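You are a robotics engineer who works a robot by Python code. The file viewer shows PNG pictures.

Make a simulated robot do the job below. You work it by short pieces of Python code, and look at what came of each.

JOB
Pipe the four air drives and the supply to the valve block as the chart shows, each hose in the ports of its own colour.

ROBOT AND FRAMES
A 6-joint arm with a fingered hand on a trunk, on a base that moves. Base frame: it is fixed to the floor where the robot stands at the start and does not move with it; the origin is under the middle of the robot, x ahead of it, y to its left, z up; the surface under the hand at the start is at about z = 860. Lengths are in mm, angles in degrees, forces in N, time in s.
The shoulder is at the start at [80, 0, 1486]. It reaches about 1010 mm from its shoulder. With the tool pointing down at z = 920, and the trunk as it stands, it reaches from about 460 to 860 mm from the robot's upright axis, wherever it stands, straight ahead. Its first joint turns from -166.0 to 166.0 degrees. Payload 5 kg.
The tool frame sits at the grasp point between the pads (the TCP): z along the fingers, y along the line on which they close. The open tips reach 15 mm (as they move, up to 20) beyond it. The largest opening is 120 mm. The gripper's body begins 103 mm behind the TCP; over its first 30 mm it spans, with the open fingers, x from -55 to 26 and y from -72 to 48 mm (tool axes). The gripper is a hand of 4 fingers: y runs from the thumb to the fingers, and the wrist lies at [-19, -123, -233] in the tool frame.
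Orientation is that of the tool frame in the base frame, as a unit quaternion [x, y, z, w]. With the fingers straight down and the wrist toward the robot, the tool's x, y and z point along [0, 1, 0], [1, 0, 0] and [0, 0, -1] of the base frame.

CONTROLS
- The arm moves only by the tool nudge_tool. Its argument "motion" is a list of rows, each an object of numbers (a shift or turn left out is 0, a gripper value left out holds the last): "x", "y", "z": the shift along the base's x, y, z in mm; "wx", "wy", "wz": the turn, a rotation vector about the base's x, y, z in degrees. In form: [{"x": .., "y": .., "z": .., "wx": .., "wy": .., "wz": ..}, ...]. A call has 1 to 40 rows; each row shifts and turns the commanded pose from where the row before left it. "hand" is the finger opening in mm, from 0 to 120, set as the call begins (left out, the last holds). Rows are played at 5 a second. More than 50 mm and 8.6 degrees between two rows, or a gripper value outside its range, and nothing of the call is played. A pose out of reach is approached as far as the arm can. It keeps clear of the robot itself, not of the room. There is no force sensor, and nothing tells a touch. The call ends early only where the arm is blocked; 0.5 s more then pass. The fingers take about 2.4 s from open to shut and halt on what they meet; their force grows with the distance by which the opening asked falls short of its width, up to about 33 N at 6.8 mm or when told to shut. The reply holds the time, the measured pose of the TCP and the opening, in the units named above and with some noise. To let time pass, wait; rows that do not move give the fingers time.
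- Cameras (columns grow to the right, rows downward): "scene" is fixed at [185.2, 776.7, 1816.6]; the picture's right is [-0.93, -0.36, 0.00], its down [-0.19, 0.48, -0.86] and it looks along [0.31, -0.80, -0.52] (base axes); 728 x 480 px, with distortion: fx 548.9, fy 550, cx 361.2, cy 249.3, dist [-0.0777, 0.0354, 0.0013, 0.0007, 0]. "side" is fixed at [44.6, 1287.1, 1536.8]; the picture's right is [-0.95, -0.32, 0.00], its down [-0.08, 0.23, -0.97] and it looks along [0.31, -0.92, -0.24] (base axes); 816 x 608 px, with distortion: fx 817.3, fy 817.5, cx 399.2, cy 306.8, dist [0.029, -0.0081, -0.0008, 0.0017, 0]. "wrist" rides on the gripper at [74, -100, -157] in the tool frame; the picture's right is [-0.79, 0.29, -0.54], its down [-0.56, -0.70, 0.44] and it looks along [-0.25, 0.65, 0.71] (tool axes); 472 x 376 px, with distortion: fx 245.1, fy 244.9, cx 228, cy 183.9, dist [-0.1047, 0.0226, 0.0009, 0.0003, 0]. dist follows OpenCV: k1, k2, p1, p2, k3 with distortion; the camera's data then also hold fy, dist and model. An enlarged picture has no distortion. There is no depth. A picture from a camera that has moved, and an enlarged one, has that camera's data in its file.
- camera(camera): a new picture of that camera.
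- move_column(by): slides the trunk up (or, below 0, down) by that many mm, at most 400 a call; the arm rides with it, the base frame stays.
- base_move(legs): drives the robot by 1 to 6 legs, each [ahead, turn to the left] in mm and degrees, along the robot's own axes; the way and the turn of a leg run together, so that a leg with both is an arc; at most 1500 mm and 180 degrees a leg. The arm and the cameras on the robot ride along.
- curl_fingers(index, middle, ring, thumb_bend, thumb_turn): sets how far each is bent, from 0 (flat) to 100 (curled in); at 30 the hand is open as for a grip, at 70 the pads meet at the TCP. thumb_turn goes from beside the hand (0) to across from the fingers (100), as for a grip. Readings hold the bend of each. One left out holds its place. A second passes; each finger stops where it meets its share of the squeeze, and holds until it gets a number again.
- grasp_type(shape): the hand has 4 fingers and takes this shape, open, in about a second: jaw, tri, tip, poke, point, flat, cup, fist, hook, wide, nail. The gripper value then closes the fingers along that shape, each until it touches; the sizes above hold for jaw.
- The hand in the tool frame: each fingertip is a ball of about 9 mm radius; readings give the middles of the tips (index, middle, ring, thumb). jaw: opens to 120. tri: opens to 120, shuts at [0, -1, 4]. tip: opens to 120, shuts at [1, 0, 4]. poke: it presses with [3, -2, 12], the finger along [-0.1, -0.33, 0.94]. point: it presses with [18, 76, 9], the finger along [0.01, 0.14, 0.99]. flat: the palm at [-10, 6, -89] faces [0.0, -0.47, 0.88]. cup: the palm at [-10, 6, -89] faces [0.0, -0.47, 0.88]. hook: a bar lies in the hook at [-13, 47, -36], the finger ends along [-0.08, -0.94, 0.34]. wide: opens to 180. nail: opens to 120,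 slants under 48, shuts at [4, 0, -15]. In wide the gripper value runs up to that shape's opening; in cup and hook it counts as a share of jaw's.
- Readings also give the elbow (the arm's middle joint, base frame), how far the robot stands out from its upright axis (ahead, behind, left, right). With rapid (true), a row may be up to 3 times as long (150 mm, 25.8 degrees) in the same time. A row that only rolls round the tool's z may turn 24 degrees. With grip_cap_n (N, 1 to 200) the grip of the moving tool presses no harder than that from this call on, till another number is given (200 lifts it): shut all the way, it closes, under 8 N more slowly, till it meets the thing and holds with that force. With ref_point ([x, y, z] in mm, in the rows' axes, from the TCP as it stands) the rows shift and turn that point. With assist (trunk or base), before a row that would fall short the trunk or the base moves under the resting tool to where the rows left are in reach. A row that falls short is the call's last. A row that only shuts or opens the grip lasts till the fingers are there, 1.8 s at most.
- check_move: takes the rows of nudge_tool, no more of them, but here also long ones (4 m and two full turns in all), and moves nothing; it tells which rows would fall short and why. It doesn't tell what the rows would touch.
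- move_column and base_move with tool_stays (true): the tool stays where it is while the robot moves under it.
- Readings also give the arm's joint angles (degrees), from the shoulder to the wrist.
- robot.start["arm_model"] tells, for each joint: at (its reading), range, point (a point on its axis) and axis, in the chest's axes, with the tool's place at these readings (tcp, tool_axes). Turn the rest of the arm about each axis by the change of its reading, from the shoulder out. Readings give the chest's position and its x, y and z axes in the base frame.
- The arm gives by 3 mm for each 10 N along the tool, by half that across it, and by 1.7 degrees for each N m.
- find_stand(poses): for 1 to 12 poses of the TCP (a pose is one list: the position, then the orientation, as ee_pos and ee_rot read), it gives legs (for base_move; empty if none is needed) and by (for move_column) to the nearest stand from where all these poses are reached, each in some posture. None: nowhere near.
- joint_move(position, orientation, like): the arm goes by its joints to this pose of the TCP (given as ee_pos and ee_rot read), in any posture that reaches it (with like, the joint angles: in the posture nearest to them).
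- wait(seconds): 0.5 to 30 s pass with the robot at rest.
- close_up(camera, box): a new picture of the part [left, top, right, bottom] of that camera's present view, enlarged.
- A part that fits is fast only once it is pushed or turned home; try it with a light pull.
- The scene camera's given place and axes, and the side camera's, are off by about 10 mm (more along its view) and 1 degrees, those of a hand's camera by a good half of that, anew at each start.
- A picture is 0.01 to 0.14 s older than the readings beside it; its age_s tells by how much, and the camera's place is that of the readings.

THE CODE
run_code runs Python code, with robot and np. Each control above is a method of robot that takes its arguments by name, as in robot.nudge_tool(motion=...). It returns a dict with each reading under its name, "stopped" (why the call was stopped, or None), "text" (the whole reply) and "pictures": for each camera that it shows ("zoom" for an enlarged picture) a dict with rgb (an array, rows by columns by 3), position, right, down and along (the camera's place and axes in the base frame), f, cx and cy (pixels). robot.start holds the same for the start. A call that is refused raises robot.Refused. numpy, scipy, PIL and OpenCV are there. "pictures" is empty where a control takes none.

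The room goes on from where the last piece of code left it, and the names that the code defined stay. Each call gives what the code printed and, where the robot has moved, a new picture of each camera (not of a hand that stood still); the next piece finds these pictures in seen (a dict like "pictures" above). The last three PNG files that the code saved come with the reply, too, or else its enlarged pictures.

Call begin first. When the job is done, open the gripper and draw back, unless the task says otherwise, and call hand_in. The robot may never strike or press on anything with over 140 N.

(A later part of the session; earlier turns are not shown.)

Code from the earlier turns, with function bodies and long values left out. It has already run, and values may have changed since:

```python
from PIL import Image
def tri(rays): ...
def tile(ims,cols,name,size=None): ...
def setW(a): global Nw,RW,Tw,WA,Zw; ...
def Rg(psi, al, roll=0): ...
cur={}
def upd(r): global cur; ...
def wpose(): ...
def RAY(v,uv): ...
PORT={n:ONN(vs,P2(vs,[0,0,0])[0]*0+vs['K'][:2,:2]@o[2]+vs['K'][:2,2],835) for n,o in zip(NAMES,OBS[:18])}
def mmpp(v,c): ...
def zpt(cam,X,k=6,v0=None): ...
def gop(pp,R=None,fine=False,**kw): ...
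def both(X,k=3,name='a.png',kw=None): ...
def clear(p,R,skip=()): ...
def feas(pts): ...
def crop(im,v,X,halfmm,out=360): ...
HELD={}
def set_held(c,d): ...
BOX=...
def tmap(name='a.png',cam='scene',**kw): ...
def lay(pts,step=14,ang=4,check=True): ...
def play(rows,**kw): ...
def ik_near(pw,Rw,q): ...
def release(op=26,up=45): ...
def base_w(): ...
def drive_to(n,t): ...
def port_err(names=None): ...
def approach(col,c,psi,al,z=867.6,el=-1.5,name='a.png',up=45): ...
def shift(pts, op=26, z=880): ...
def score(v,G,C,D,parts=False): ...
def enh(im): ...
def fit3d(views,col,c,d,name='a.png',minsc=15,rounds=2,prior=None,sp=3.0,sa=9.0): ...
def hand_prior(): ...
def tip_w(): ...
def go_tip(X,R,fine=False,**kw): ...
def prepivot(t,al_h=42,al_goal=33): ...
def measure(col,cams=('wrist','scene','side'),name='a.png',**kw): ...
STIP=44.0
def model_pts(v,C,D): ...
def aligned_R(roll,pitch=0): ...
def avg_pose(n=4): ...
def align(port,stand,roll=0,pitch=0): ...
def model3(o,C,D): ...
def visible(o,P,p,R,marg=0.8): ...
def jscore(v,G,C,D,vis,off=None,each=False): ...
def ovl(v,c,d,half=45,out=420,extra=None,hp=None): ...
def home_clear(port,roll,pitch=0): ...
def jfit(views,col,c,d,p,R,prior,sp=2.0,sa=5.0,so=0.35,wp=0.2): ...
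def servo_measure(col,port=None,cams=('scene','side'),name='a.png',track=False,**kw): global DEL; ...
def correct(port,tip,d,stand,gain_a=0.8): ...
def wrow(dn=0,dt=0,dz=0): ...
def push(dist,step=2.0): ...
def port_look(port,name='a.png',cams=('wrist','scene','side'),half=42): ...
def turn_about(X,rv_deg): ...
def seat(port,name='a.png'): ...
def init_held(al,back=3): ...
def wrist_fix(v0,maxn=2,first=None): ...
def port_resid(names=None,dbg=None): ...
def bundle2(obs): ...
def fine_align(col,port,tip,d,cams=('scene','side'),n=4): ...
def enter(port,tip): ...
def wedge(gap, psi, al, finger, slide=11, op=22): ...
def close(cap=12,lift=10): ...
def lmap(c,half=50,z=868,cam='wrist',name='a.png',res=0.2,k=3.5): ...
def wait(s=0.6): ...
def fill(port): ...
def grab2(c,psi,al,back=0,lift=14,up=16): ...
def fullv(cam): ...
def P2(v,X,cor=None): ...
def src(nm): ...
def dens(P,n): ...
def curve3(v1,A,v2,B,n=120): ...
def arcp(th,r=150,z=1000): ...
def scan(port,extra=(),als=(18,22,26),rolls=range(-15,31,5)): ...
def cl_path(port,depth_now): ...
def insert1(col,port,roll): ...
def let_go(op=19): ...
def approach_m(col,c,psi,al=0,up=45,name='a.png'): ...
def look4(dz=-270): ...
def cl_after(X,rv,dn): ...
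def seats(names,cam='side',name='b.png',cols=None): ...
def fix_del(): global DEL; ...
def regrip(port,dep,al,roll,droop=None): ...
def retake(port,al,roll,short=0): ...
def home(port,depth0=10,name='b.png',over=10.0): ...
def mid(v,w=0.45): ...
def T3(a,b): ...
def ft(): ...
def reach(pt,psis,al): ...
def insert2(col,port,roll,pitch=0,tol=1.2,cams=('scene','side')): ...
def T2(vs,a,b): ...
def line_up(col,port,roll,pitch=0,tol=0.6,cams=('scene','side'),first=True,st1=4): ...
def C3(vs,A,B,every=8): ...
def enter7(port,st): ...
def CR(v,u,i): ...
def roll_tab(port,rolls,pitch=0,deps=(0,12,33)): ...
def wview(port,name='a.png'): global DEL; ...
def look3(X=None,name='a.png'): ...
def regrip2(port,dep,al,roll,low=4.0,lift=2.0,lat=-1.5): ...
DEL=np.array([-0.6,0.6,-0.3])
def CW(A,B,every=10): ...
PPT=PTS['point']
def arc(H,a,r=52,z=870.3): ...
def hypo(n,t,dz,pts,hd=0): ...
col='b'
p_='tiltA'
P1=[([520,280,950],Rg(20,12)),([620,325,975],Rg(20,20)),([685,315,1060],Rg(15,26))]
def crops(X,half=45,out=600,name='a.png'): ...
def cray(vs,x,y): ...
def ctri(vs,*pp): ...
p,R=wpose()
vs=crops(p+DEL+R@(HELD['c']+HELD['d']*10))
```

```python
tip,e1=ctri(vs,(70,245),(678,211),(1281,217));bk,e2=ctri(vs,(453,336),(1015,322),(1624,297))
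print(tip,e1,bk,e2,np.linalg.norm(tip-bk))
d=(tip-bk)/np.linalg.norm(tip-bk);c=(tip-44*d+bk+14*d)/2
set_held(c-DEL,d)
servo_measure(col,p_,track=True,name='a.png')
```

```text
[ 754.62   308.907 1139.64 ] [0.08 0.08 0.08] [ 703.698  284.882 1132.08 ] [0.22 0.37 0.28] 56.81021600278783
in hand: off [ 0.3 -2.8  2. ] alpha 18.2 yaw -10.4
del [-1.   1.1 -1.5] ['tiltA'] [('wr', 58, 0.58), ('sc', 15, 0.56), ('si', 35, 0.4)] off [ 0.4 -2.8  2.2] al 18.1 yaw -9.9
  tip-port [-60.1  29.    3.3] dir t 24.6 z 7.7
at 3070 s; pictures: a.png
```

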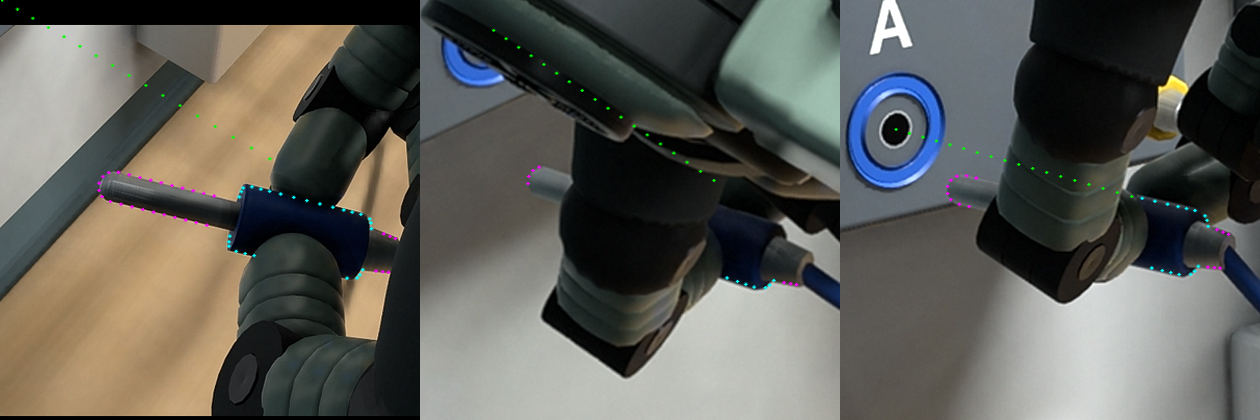

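```python
roll_tab(p_,[-10,-5,0,5,10,15],deps=(0,7,14,18))
R=aligned_R(0,0);feas([(PORT[p_]+[-35,3,0]-R@(HELD['c']+HELD['d']*STIP)+R@PPT,R),(PORT[p_]+[15,0,0]-R@(HELD['c']+HELD['d']*STIP)+R@PPT,R)])
```

```text
-10 [(34.4, 'iMCP', 'shaft'), (27.4, 'iMCP', 'shaft'), (20.4, 'iMCP', 'shaft'), (16.4, 'iMCP', 'shaft')]
-5 [(32.3, 'iPIP', 'plugtiltB'), (27.4, 'iMCP', 'shaft'), (20.4, 'iMCP', 'shaft'), (16.4, 'iMCP', 'shaft')]
0 [(28.7, 'iPIP', 'plugtiltB'), (24.1, 'cam-1-11', 'panel'), (17.1, 'cam-1-11', 'panel'), (13.2, 'cam-1-11', 'panel')]
5 [(25.2, 'iPIP', 'plugtiltB'), (20.3, 'iPIP', 'plugtiltB'), (14.9, 'cam-1-1-1', 'panel'), (10.9, 'cam-1-1-1', 'panel')]
10 [(22.0, 'iPIP', 'plugtiltB'), (16.5, 'iPIP', 'plugtiltB'), (11.8, 'iPIP', 'plugtiltB'), (9.8, 'iPIP', 'plugtiltB')]
15 [(19.4, 'iPIP', 'plugtiltB'), (13.3, 'iPIP', 'plugtiltB'), (7.8, 'iPIP', 'plugtiltB'), (5.3, 'iPIP', 'plugtiltB')]
[ 735.  280. 1138.] margin 7 jump 7 [ -24.   45.    0.   59.  -42. -108.  119.] (55.9, 'iPIP', 'plugtiltB')
[ 785.  277. 1138.] margin 11 jump 12 [-22.  55.   0.  37. -40. -98. 124.] (16.2, 'cam-1-11', 'panel')
at 3070 s; pictures: none, as the robot has not moved
```

```python
roll=0
go_tip(PORT[p_]+[-35,3,0],aligned_R(roll,0),step=6,ang=3);wait(0.6)
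servo_measure(col,p_,track=True,name='b.png')
ok,st=line_up(col,p_,roll,0)
```

```text
del [-1.2  0.9 -0.8] ['tiltA'] [('wr', 58, 0.63), ('sc', 39, 0.29), ('si', 30, 0.33)] off [ 0.2 -3.5  2.5] al 18.7 yaw -10.0
  tip-port [-35.2   4.3  -2.9] dir t 0.2 z -0.9
del [-1.2  0.9 -0.8] [] [('wr', 58, 0.61), ('sc', 37, 0.28), ('si', 29, 0.36)] off [-0.5 -4.1  2.3] al 19.1 yaw -9.7
  tip-port [-13.8   0.7   0.6] dir t -0.5 z -0.2
del [-1.2  0.9 -0.8] [] [('wr', 58, 0.63), ('sc', 37, 0.26), ('si', 30, 0.37)] off [-0.3 -3.3  2.1] al 19.2 yaw -9.7
  tip-port [-8.1 -0.4  0.2] dir t -0.1 z 0.1
del [-1.2  0.9 -0.8] [] [('wr', 57, 0.58), ('sc', 39, 0.08), ('si', 30, 0.31)] off [-0.4 -4.   2.1] al 19.9 yaw -10.1
  tip-port [-4.   1.9 -0.3] dir t 0.2 z -0.7
del [-1.2  0.9 -0.8] [] [('wr', 57, 0.57), ('sc', 39, 0.14), ('si', 29, 0.39)] off [-0.9 -4.8  1.9] al 20.0 yaw -9.8
  tip-port [-3.6  0.3 -0.4] dir t 0.0 z -0.8
True 4.7 [(10, (22.4, 'iPIP', 'plugtiltB')), (20, (13.3, 'cam-1-11', 'panel')), (30, (3.3, 'cam-1-11', 'panel')), (33, (0.3, 'cam-1-11', 'panel'))]
at 3080 s; pictures: scene, wrist, side, b.png, a.png
```

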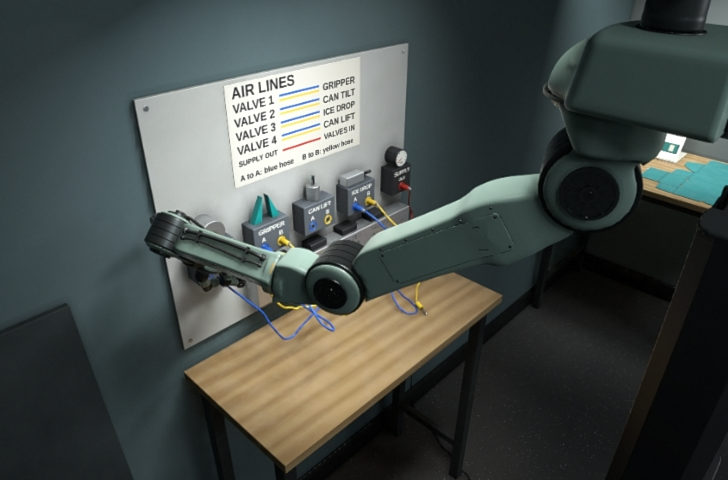

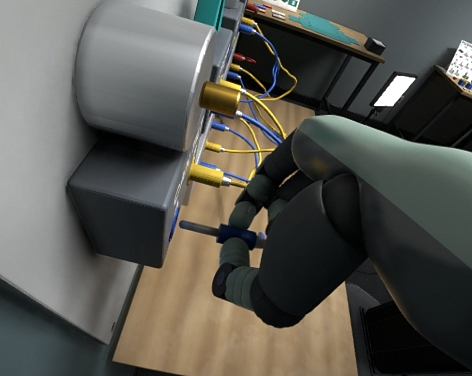

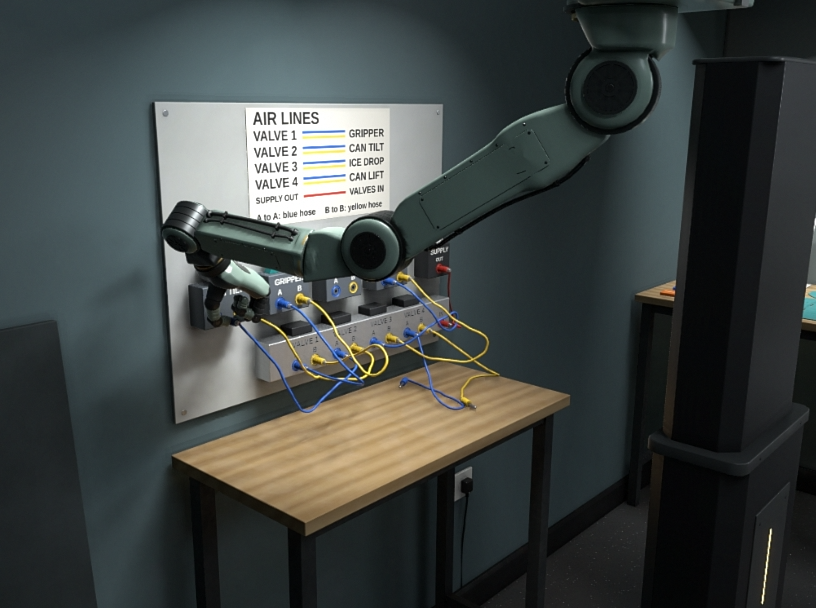

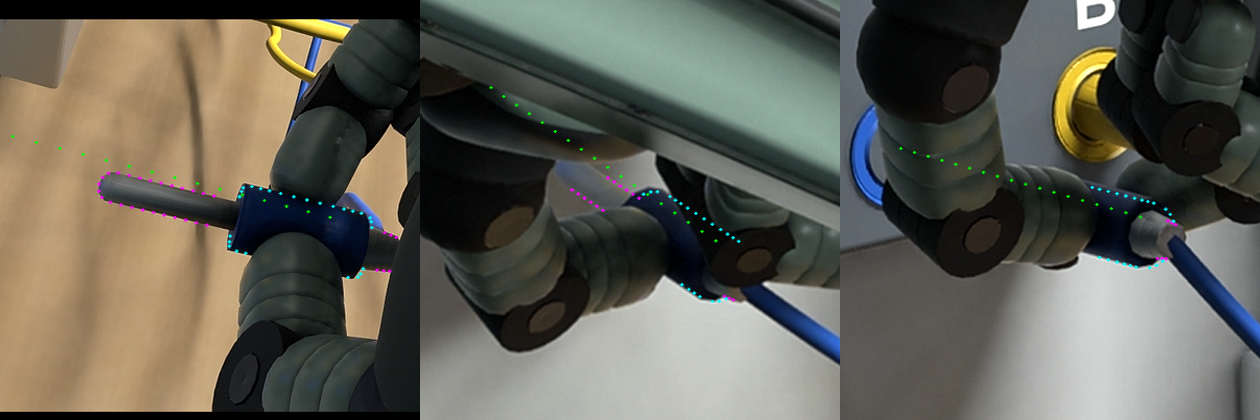

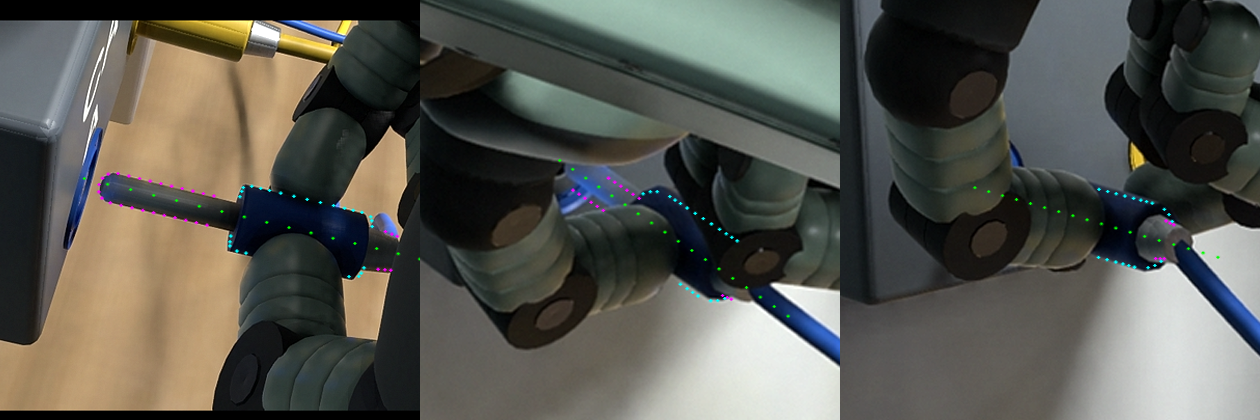

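```python
vs=crops(PORT[p_]+[-28,0,0],half=40)
def pxc(vs,i,X):
    u,kk,out=vs[i]['cr'];return ((P2(vs[i],X)-u)*kk+out/2+[i*out,0]).round(1)
for i in range(3): print(pxc(vs,i,np.array([PORT[p_]+[-s,0,0] for s in (0,4,10,20,34,62,70)])).tolist())
```

```text
[[93.2, 250.4], [123.1, 257.6], [167.8, 268.3], [241.6, 286.0], [343.5, 310.4], [542.6, 358.2], [598.4, 371.6]]
[[782.4, 219.8], [799.0, 231.1], [824.0, 248.2], [866.1, 276.9], [925.6, 317.5], [1047.1, 400.3], [1082.5, 424.4]]
[[1374.3, 264.1], [1392.1, 269.2], [1418.9, 276.8], [1463.8, 289.7], [1527.3, 307.8], [1656.6, 344.7], [1694.0, 355.4]]
at 3080 s; pictures: a.png
```

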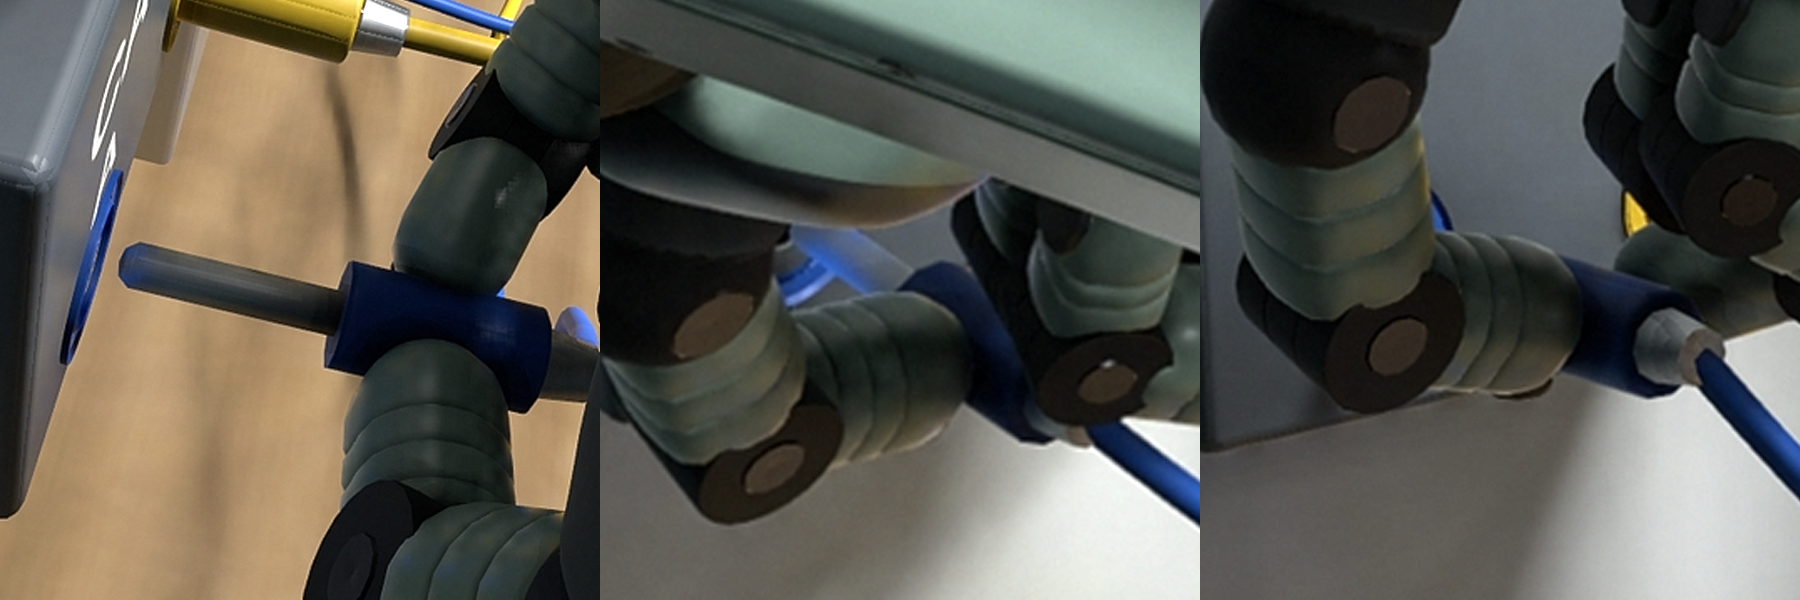

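```python
play([wrow(0,1.1,0.2),{}]);wait(0.5)
dep=enter7(p_,st)
```

```text
push 10.557376257583087 moved [10.1  2.7 -0.5] rot [0. 0. 0.] 4.7 [4.7, 9.8, -13.8] [1.9, -17.7, -16.6]
depth 6.514302773641816
at 3083 s; pictures: scene, wrist, side, a.png
```

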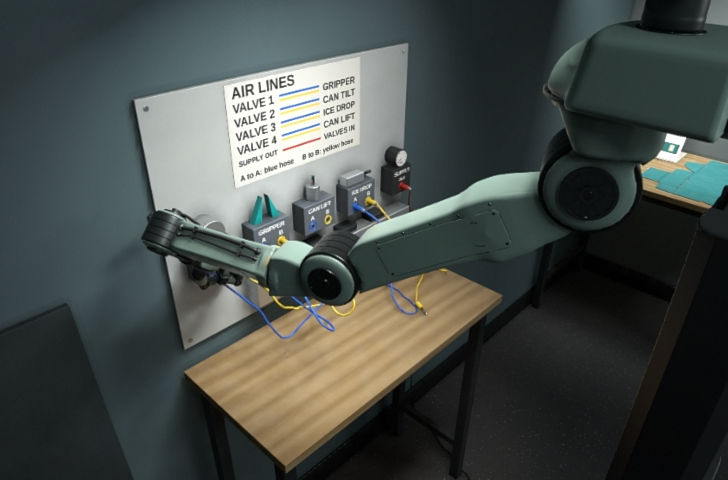

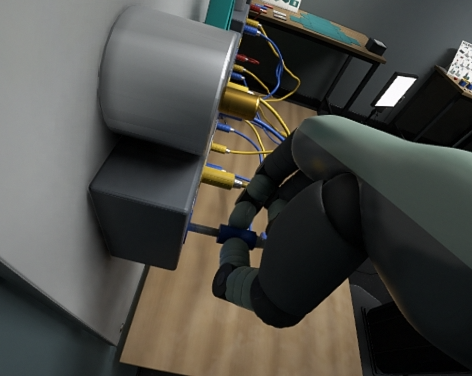

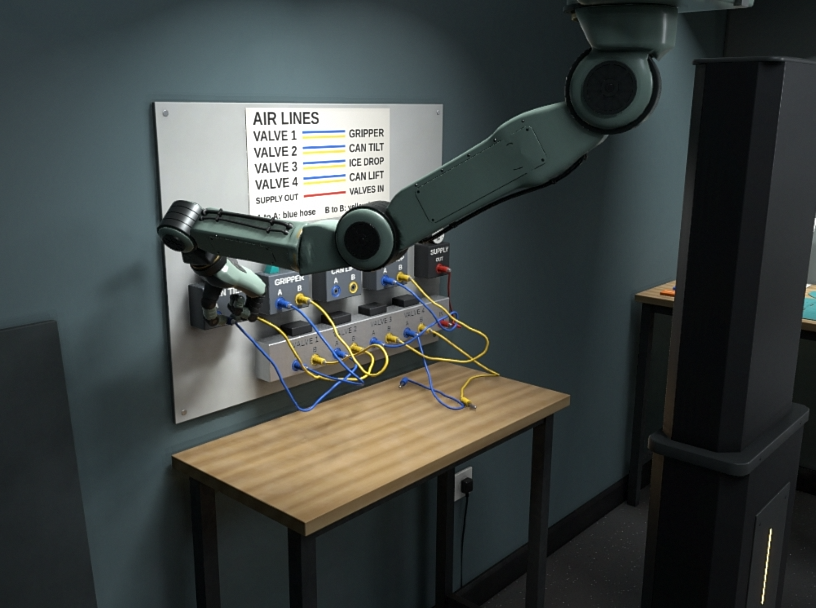

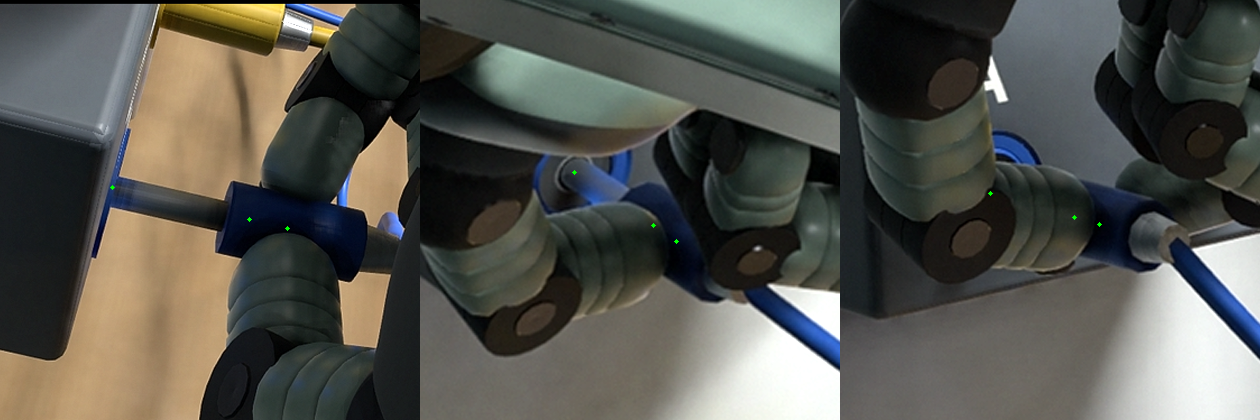

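```python
dep+=push(5)[0];dep+=push(5)[0];print(dep,cur['joint angles']);port_look(p_,'a.png')
for al in (28,30,33):
    R=Rg(0,al,0);X=PORT[p_]+[-(44-33)-3.5,0,0];print(al,clear(X-R@PPT,R),ik_near(X-R@PPT,R,np.array(cur['joint angles'])))
```

```text
push 5 moved [ 3.7 -0.4 -0.5] rot [-0.  -0.1  0.1] 3.2 [6.3, 8.7, -14.2] [1.9, -17.7, -16.6]
push 5 moved [ 4.7 -2.   0. ] rot [-0.  -0.1  0.1] 2.7 [6.3, 8.7, -14.2] [1.9, -17.7, -16.6]
14.902654329608367 [-21.9, 54.8, 0.0, 38.4, -40.9, -97.8, 124.3]
28 (13.0, 'iMCP', 'shaft') (array([-22.399,  45.486,   0.   ,  53.795, -44.403, -90.143, 118.464]), np.float64(24.856561735369453))
30 (13.8, 'iPIP', 'plugtiltB') (array([-22.611,  44.253,   0.   ,  55.429, -45.211, -89.179, 119.538]), np.float64(25.821429833034145))
33 (12.9, 'iPIP', 'plugtiltB') (array([-22.926,  42.511,   0.   ,  57.573, -46.477, -87.614, 121.306]), np.float64(27.38580091329031))
at 3086 s; pictures: scene, wrist, side, a.png
```

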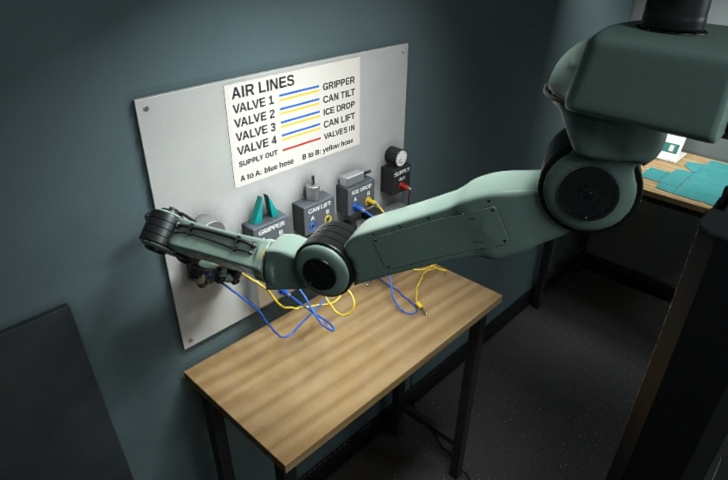

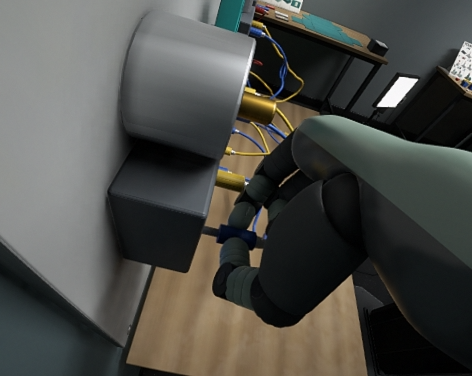

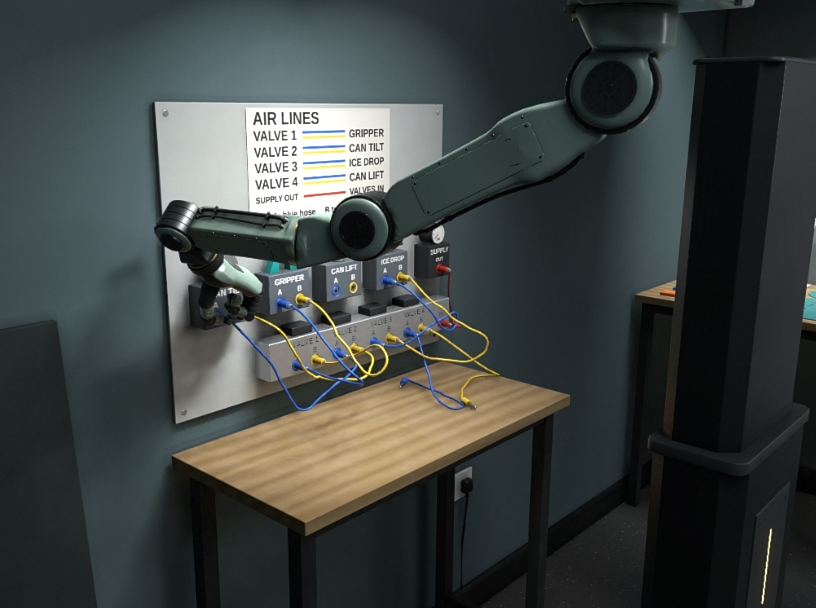

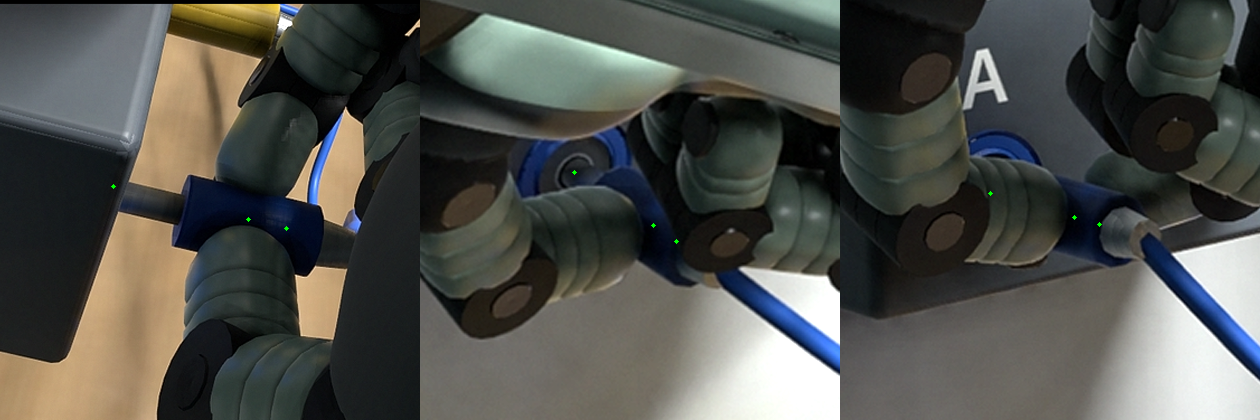

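```python
dep+=push(2)[0]
regrip2(p_,dep,29,0,low=3.6,lift=0.01)
```

```text
push 2 moved [1.  2.2 1.4] rot [-0.   0.1 -0. ] 2.7 [6.3, 8.7, -14.2] [1.9, -17.7, -16.6]
opening 20.1 [4.0, 19.1, -15.3] [3.0, -18.8, -16.0]
closed 7.4 [5.3, 10.8, -15.1] [3.2, -14.6, -16.7]
[(10, (19.4, 'iPIP', 'plugtiltB')), (20, (15.2, 'iPIP', 'plugtiltB')), (30, (14.3, 'iPIP', 'plugtiltB')), (33, (14.3, 'iPIP', 'plugtiltB'))]
at 3096 s; pictures: scene, wrist, side, a.png
```

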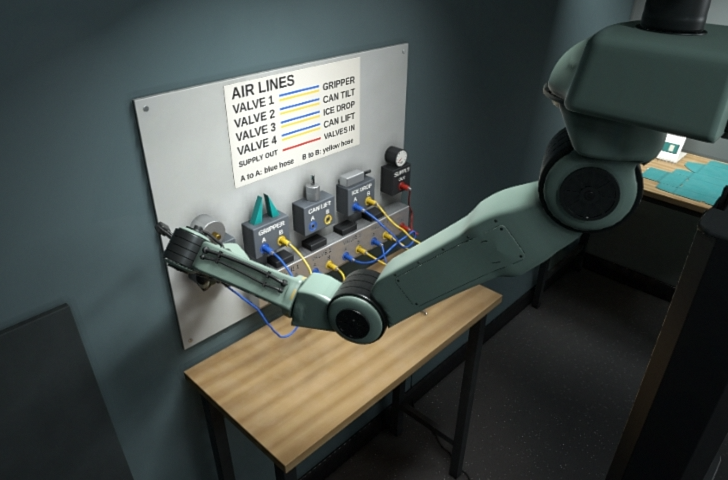

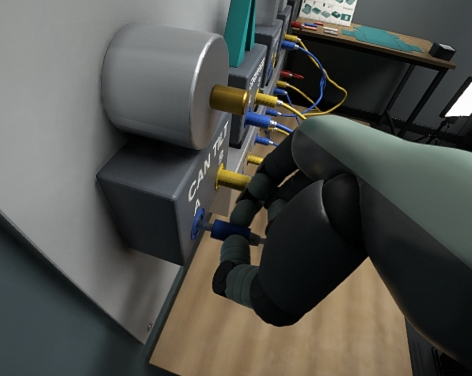

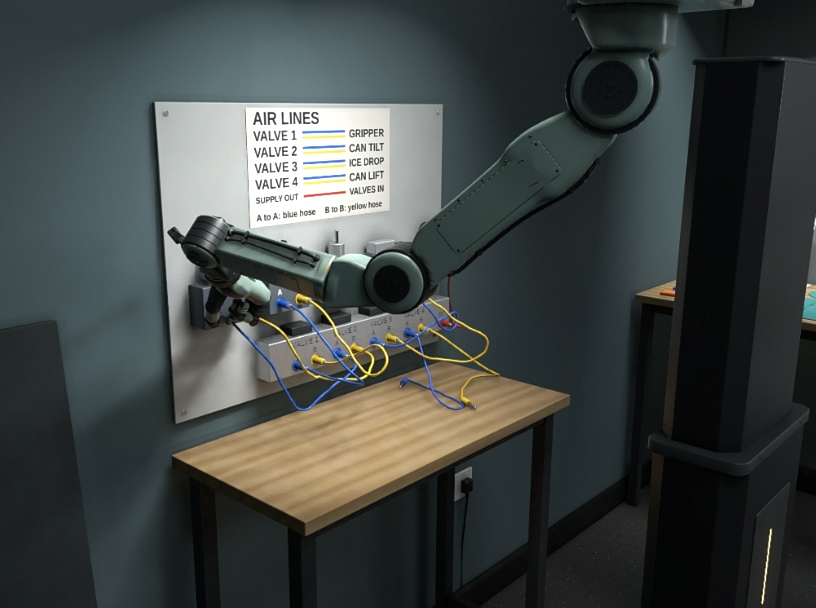

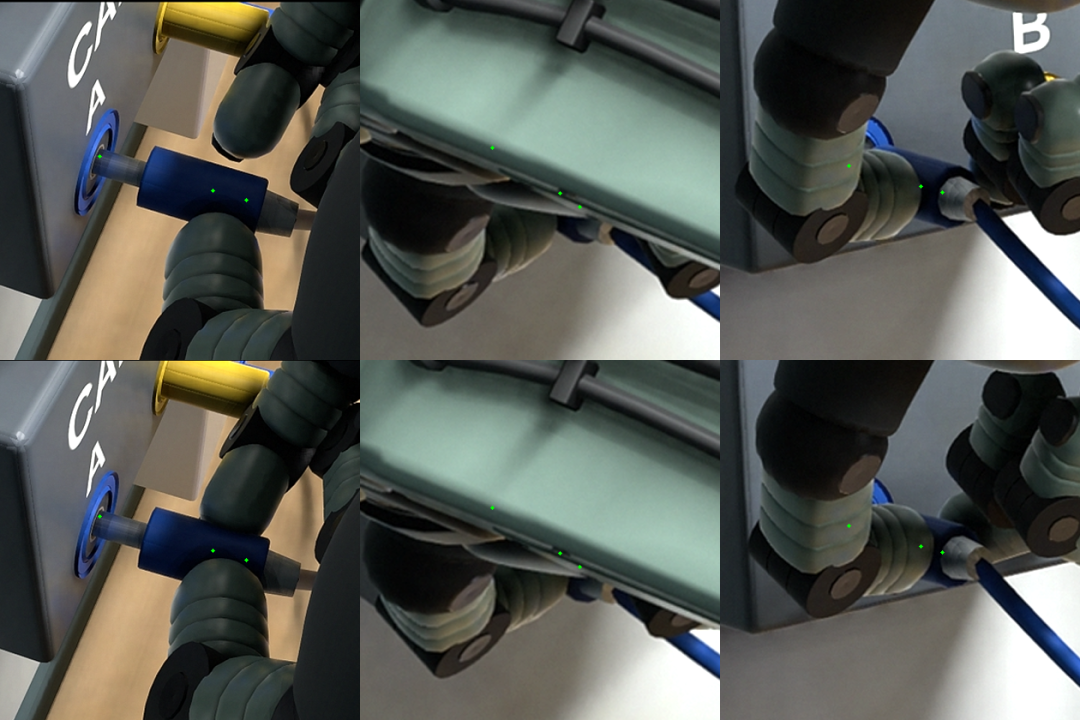

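```python
play([wrow(0,0.3,-0.6),{}]);home(p_,17.5)
```

```text
push 7.5 moved [ 2.8 -0.4 -0.3] rot [ 0.1 -0.3 -0.2] 7.3 [5.3, 10.8, -15.1] [2.1, -15.1, -16.9]
push 5.0 moved [2.7 0.3 0.3] rot [ 0.  -0.  -0.1] 7.8 [5.3, 10.8, -15.1] [1.4, -14.7, -17.9]
push 4.0 moved [5.  1.6 0.2] rot [0. 0. 0.] 7.9 [5.3, 10.8, -15.1] [1.1, -15.7, -18.6]
push 3.0 moved [ 1.7 -1.2  1.5] rot [0. 0. 0.] 7.9 [5.3, 10.8, -15.1] [1.1, -15.7, -18.6]
push 3.0 moved [ 2.5 -0.4 -1.6] rot [0. 0. 0.] 7.8 [5.3, 10.8, -15.1] [1.1, -15.7, -18.6]
travel 14.7 lag 7.8
push -11.318331212804878 moved [-1.4  0.6  0.3] rot [0.1 0.2 0. ] 7.0 [5.3, 10.8, -15.1] [1.9, -15.2, -17.2]
push 2.0 moved [ 0.   0.  -0.1] rot [0.1 0.  0. ] 7.0 [5.3, 10.8, -15.1] [1.9, -15.2, -17.2]
at 3107 s; pictures: scene, wrist, side, b.png
```

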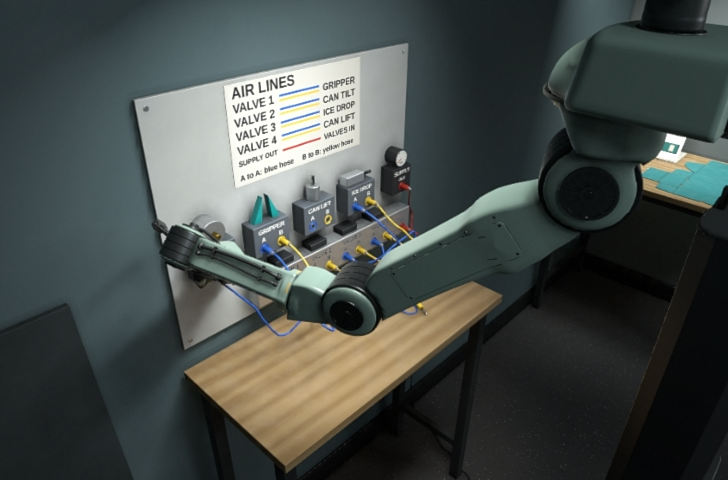

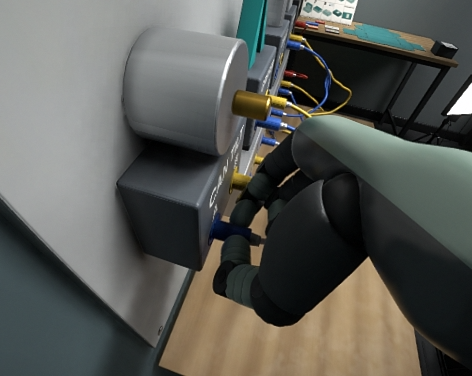

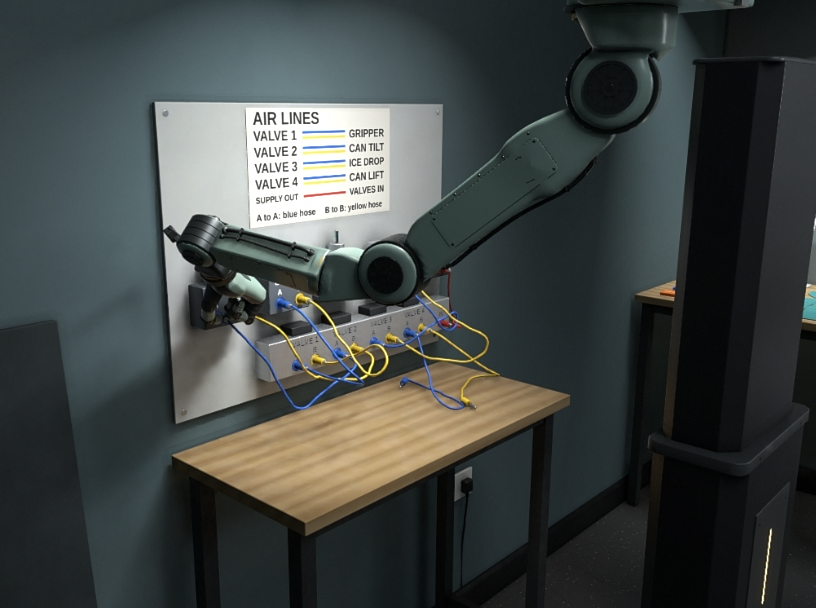

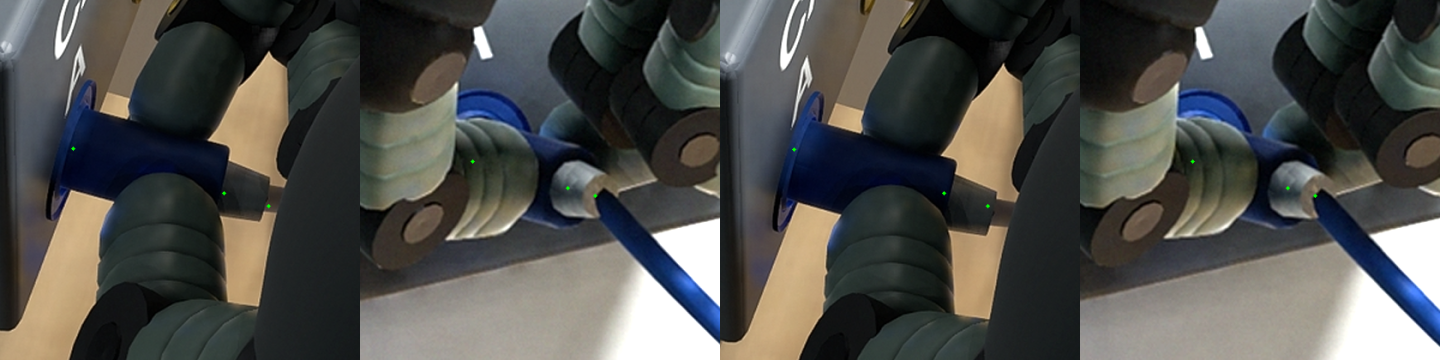

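```python
let_go();fill(p_)
gop([640,270,1180],Rg(20,20),step=14)
gop([500,150,1150],Rg(40,10))
gop([470,-100,1120],Rg(60,5))
seats(['tiltA','tiltB','gripA','V2A'])
both([720,100,1020],2.2,'a.png')
```

```text
opening 20.4 [3.9, 17.2, -14.8] [2.4, -20.1, -17.0]
at 3118 s; pictures: scene, wrist, side, b.png, a.png
```

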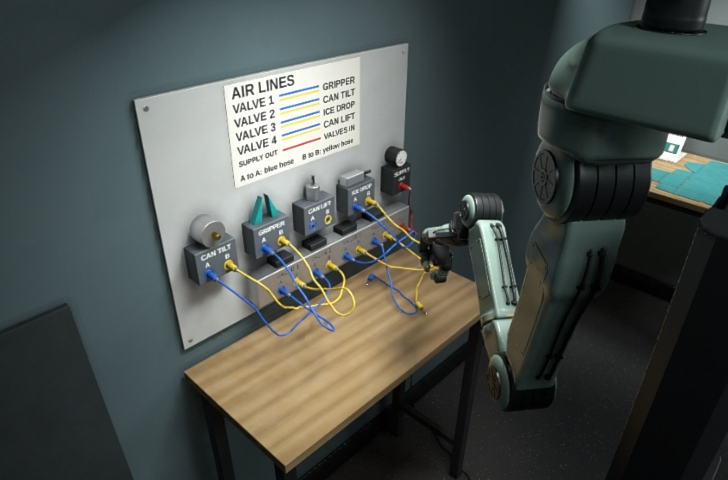

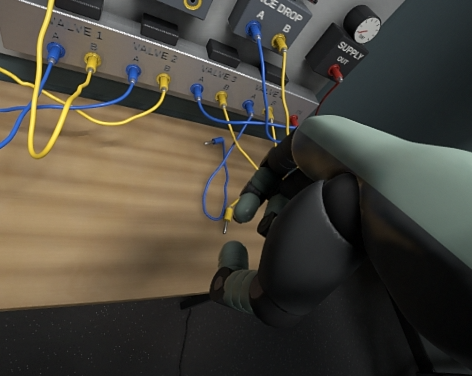

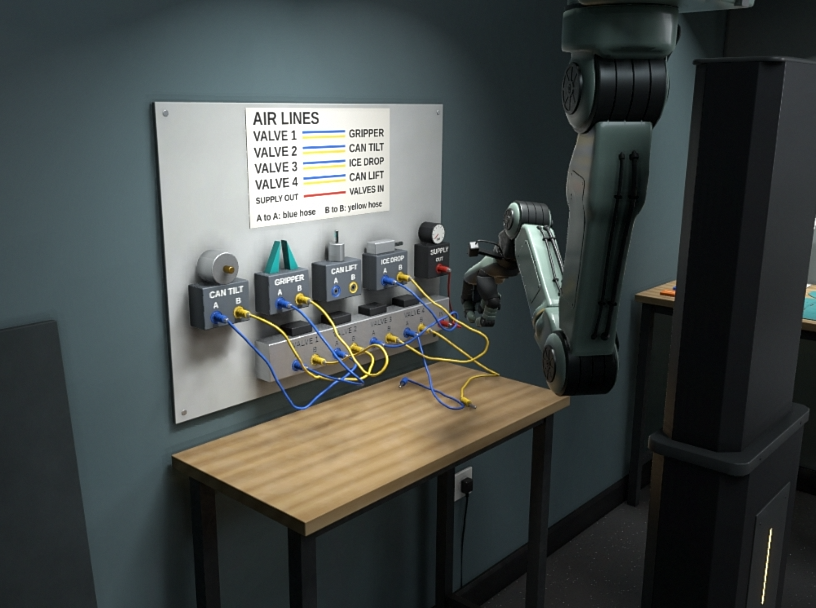

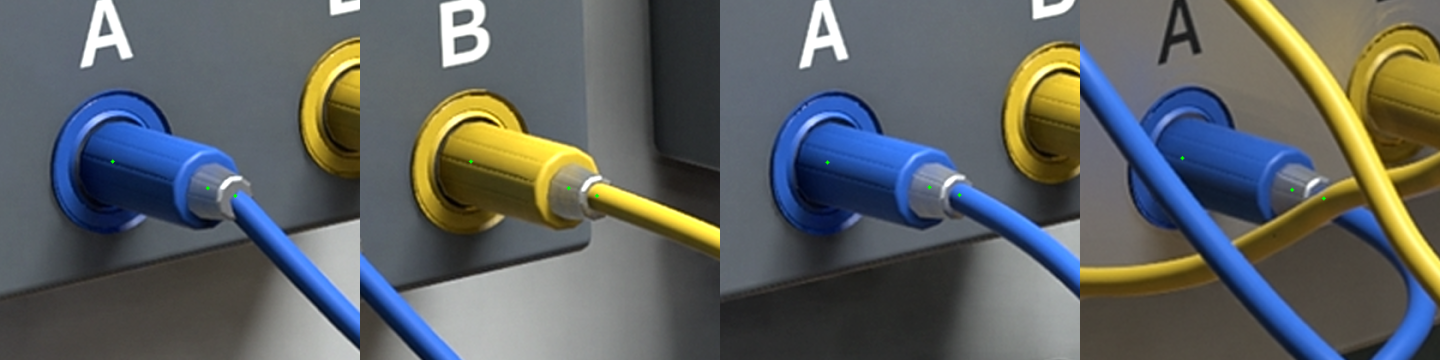

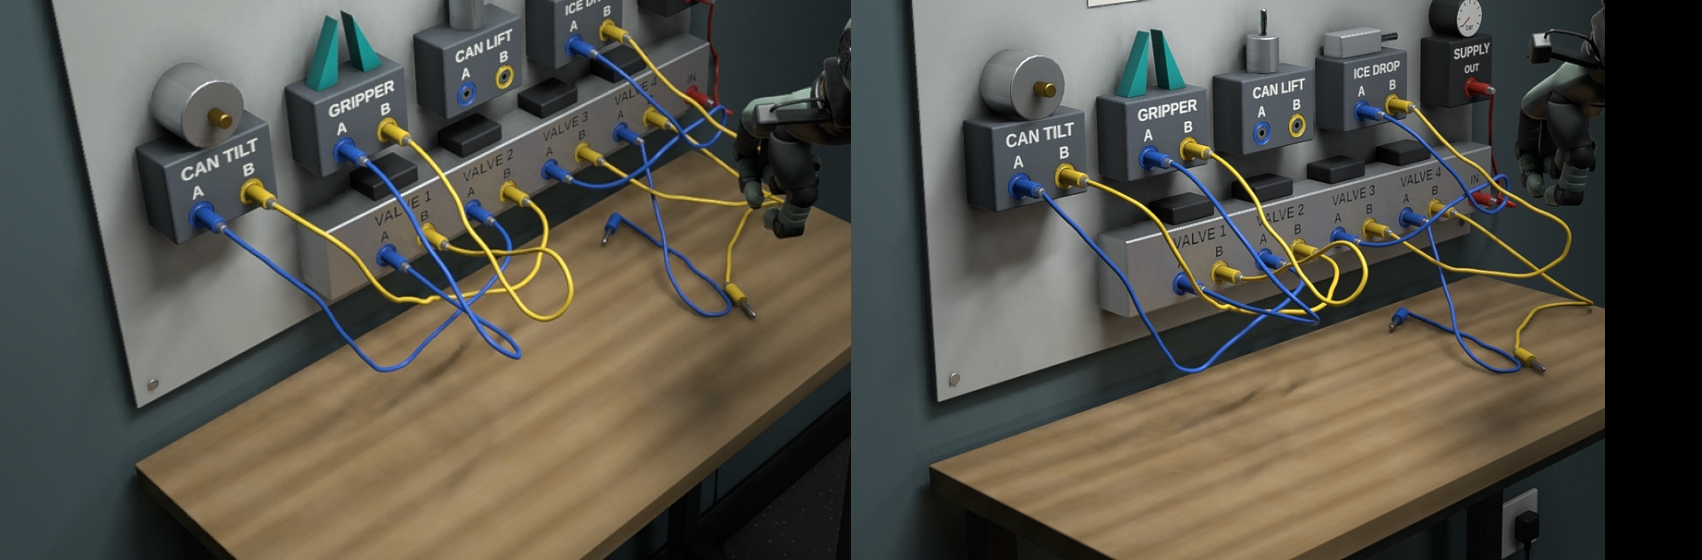

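```python
gop([470,-250,1150],Rg(70,0))
tmap('a.png',c=(670,-270),half=(240,210),res=0.45)
vs=both([700,-300,940],3,'b.png')
print({k:v for k,v in BOX.items() if not k.startswith('plug')})
```

```text
{'panel': ([858, -475, 940], [2000, 367, 1560]), 'wall': ([868, -3000, 0], [2000, 3000, 3000]), 'valve': ([813.3, -447, 971.5], [900, 153, 1054]), 'table': ([463, -477, 800], [865, 367, 860]), 'coil0': ([821, 23, 1050], [900, 83, 1073]), 'coil1': ([821, -97, 1050], [900, -37, 1073]), 'coil2': ([821, -218, 1050], [900, -158, 1073]), 'coil3': ([821, -338, 1050], [900, -278, 1073]), 'tilt': ([814.3, 199, 1116], [900, 307, 1199]), 'grip': ([814.3, 39, 1116], [900, 147, 1199]), 'lift': ([814.3, -121, 1116], [900, -13, 1199]), 'ice': ([814.3, -282, 1116], [900, -174, 1199]), 'tilttop': ([814, 220, 1195], [900, 286, 1262]), 'shaft': ([793, 245, 1222], [900, 261, 1238]), 'griptop': ([825, 55, 1195], [900, 132, 1268]), 'lifttop': ([820, -85, 1195], [900, -50, 1268]), 'icetop': ([820, -285, 1195], [900, -190, 1226]), 'sup': ([812, -444, 1114], [900, -362, 1250])}
at 3120 s; pictures: scene, wrist, side, a.png, b.png
```

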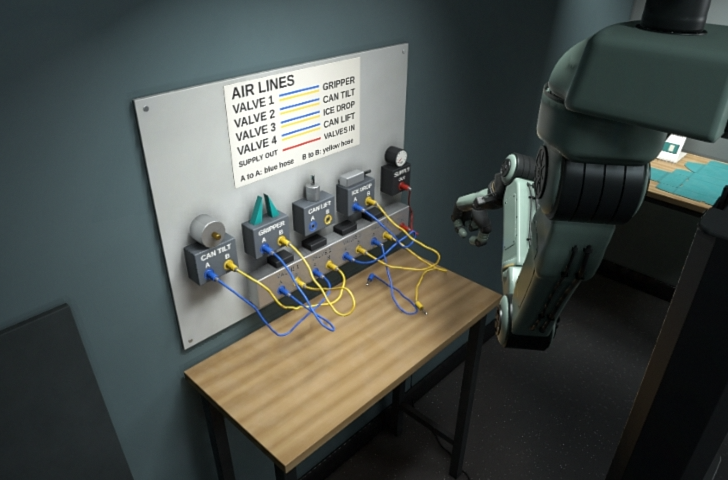

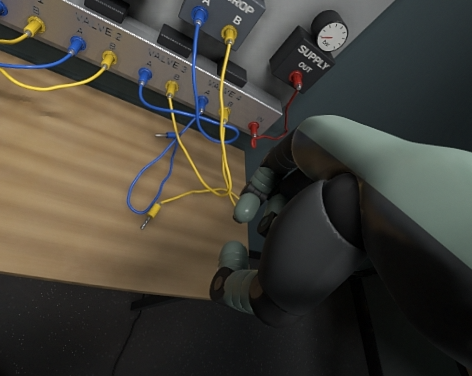

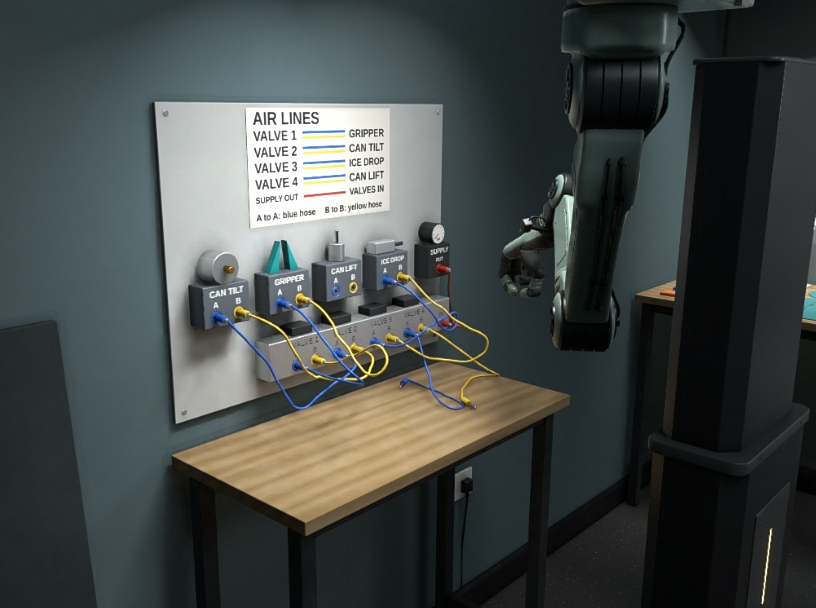

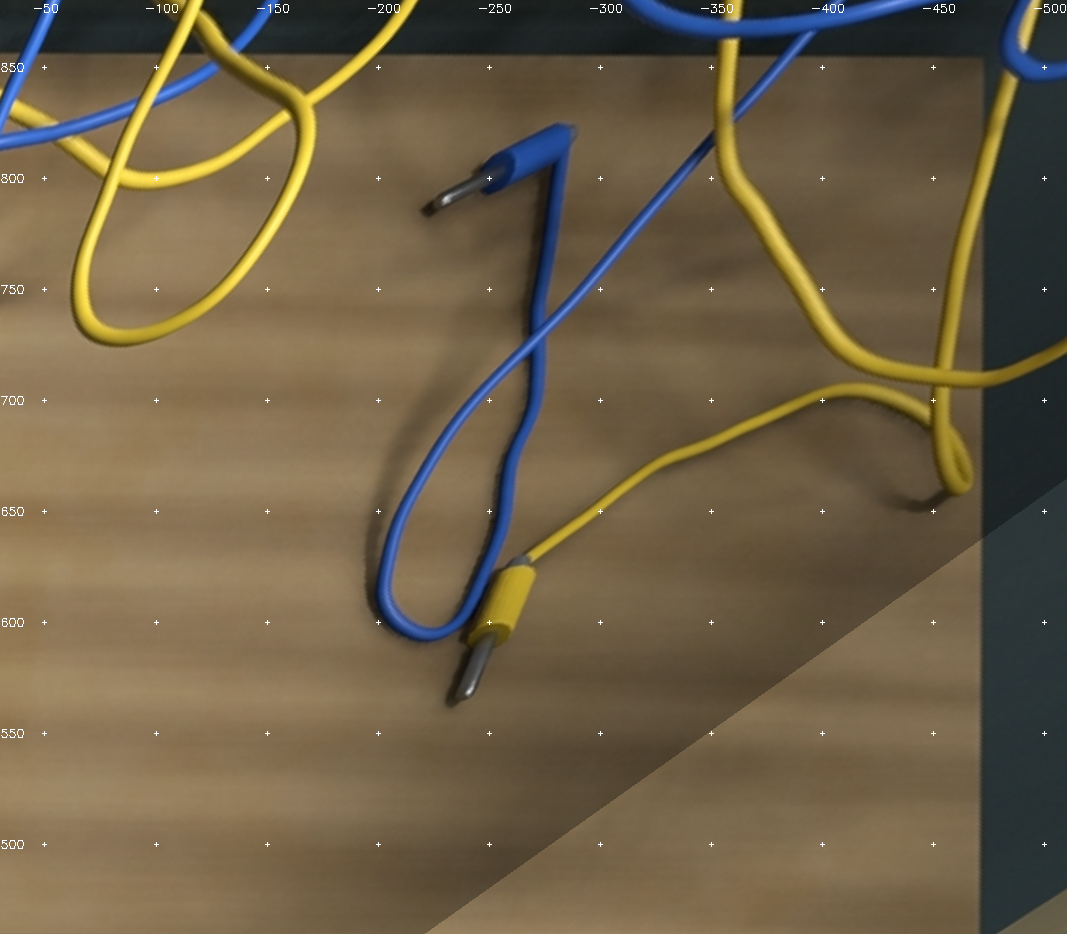

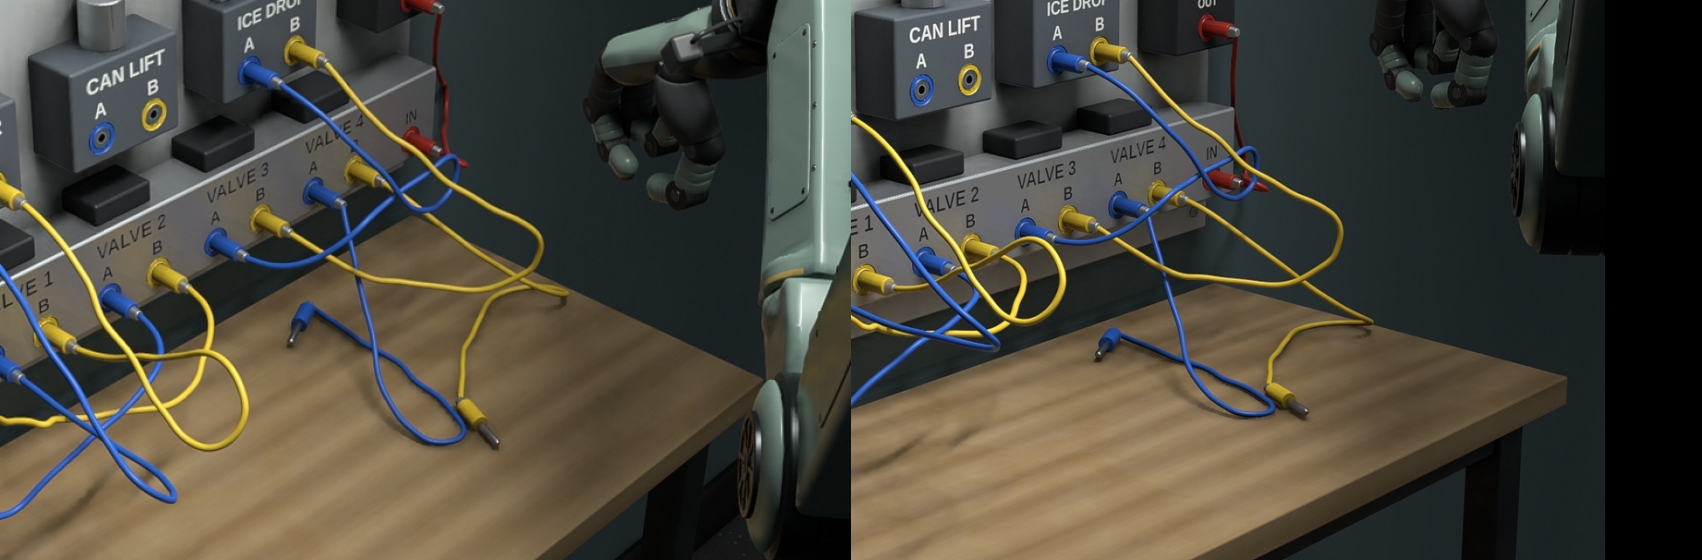

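```python
gop([450,100,1080],Rg(50,5))
print(cur['stands out'])
drive_to(-10,-140)
r=upd(robot.base_move(legs=[[-55,0]]));print(base_w())
gop([500,-400,1020],Rg(80,0))
wait(0.5)
v=zpt('wrist',[660,-420,880],2.2);Image.fromarray(v['rgb']).resize((944,752)).save('a.png')
vs=both([690,-400,900],5,'b.png')
```

```text
[516.0, 296.0, 338.0, 338.0]
base [  -0.5 -140.9    0.9] ['stands out: [517.0, 296.0, 338.0, 338.0]']
(np.float64(-61.822287584132454), np.float64(-142.26491049399647), np.float64(0.7590472399546613))
at 3138 s; pictures: scene, wrist, side, a.png, b.png
```

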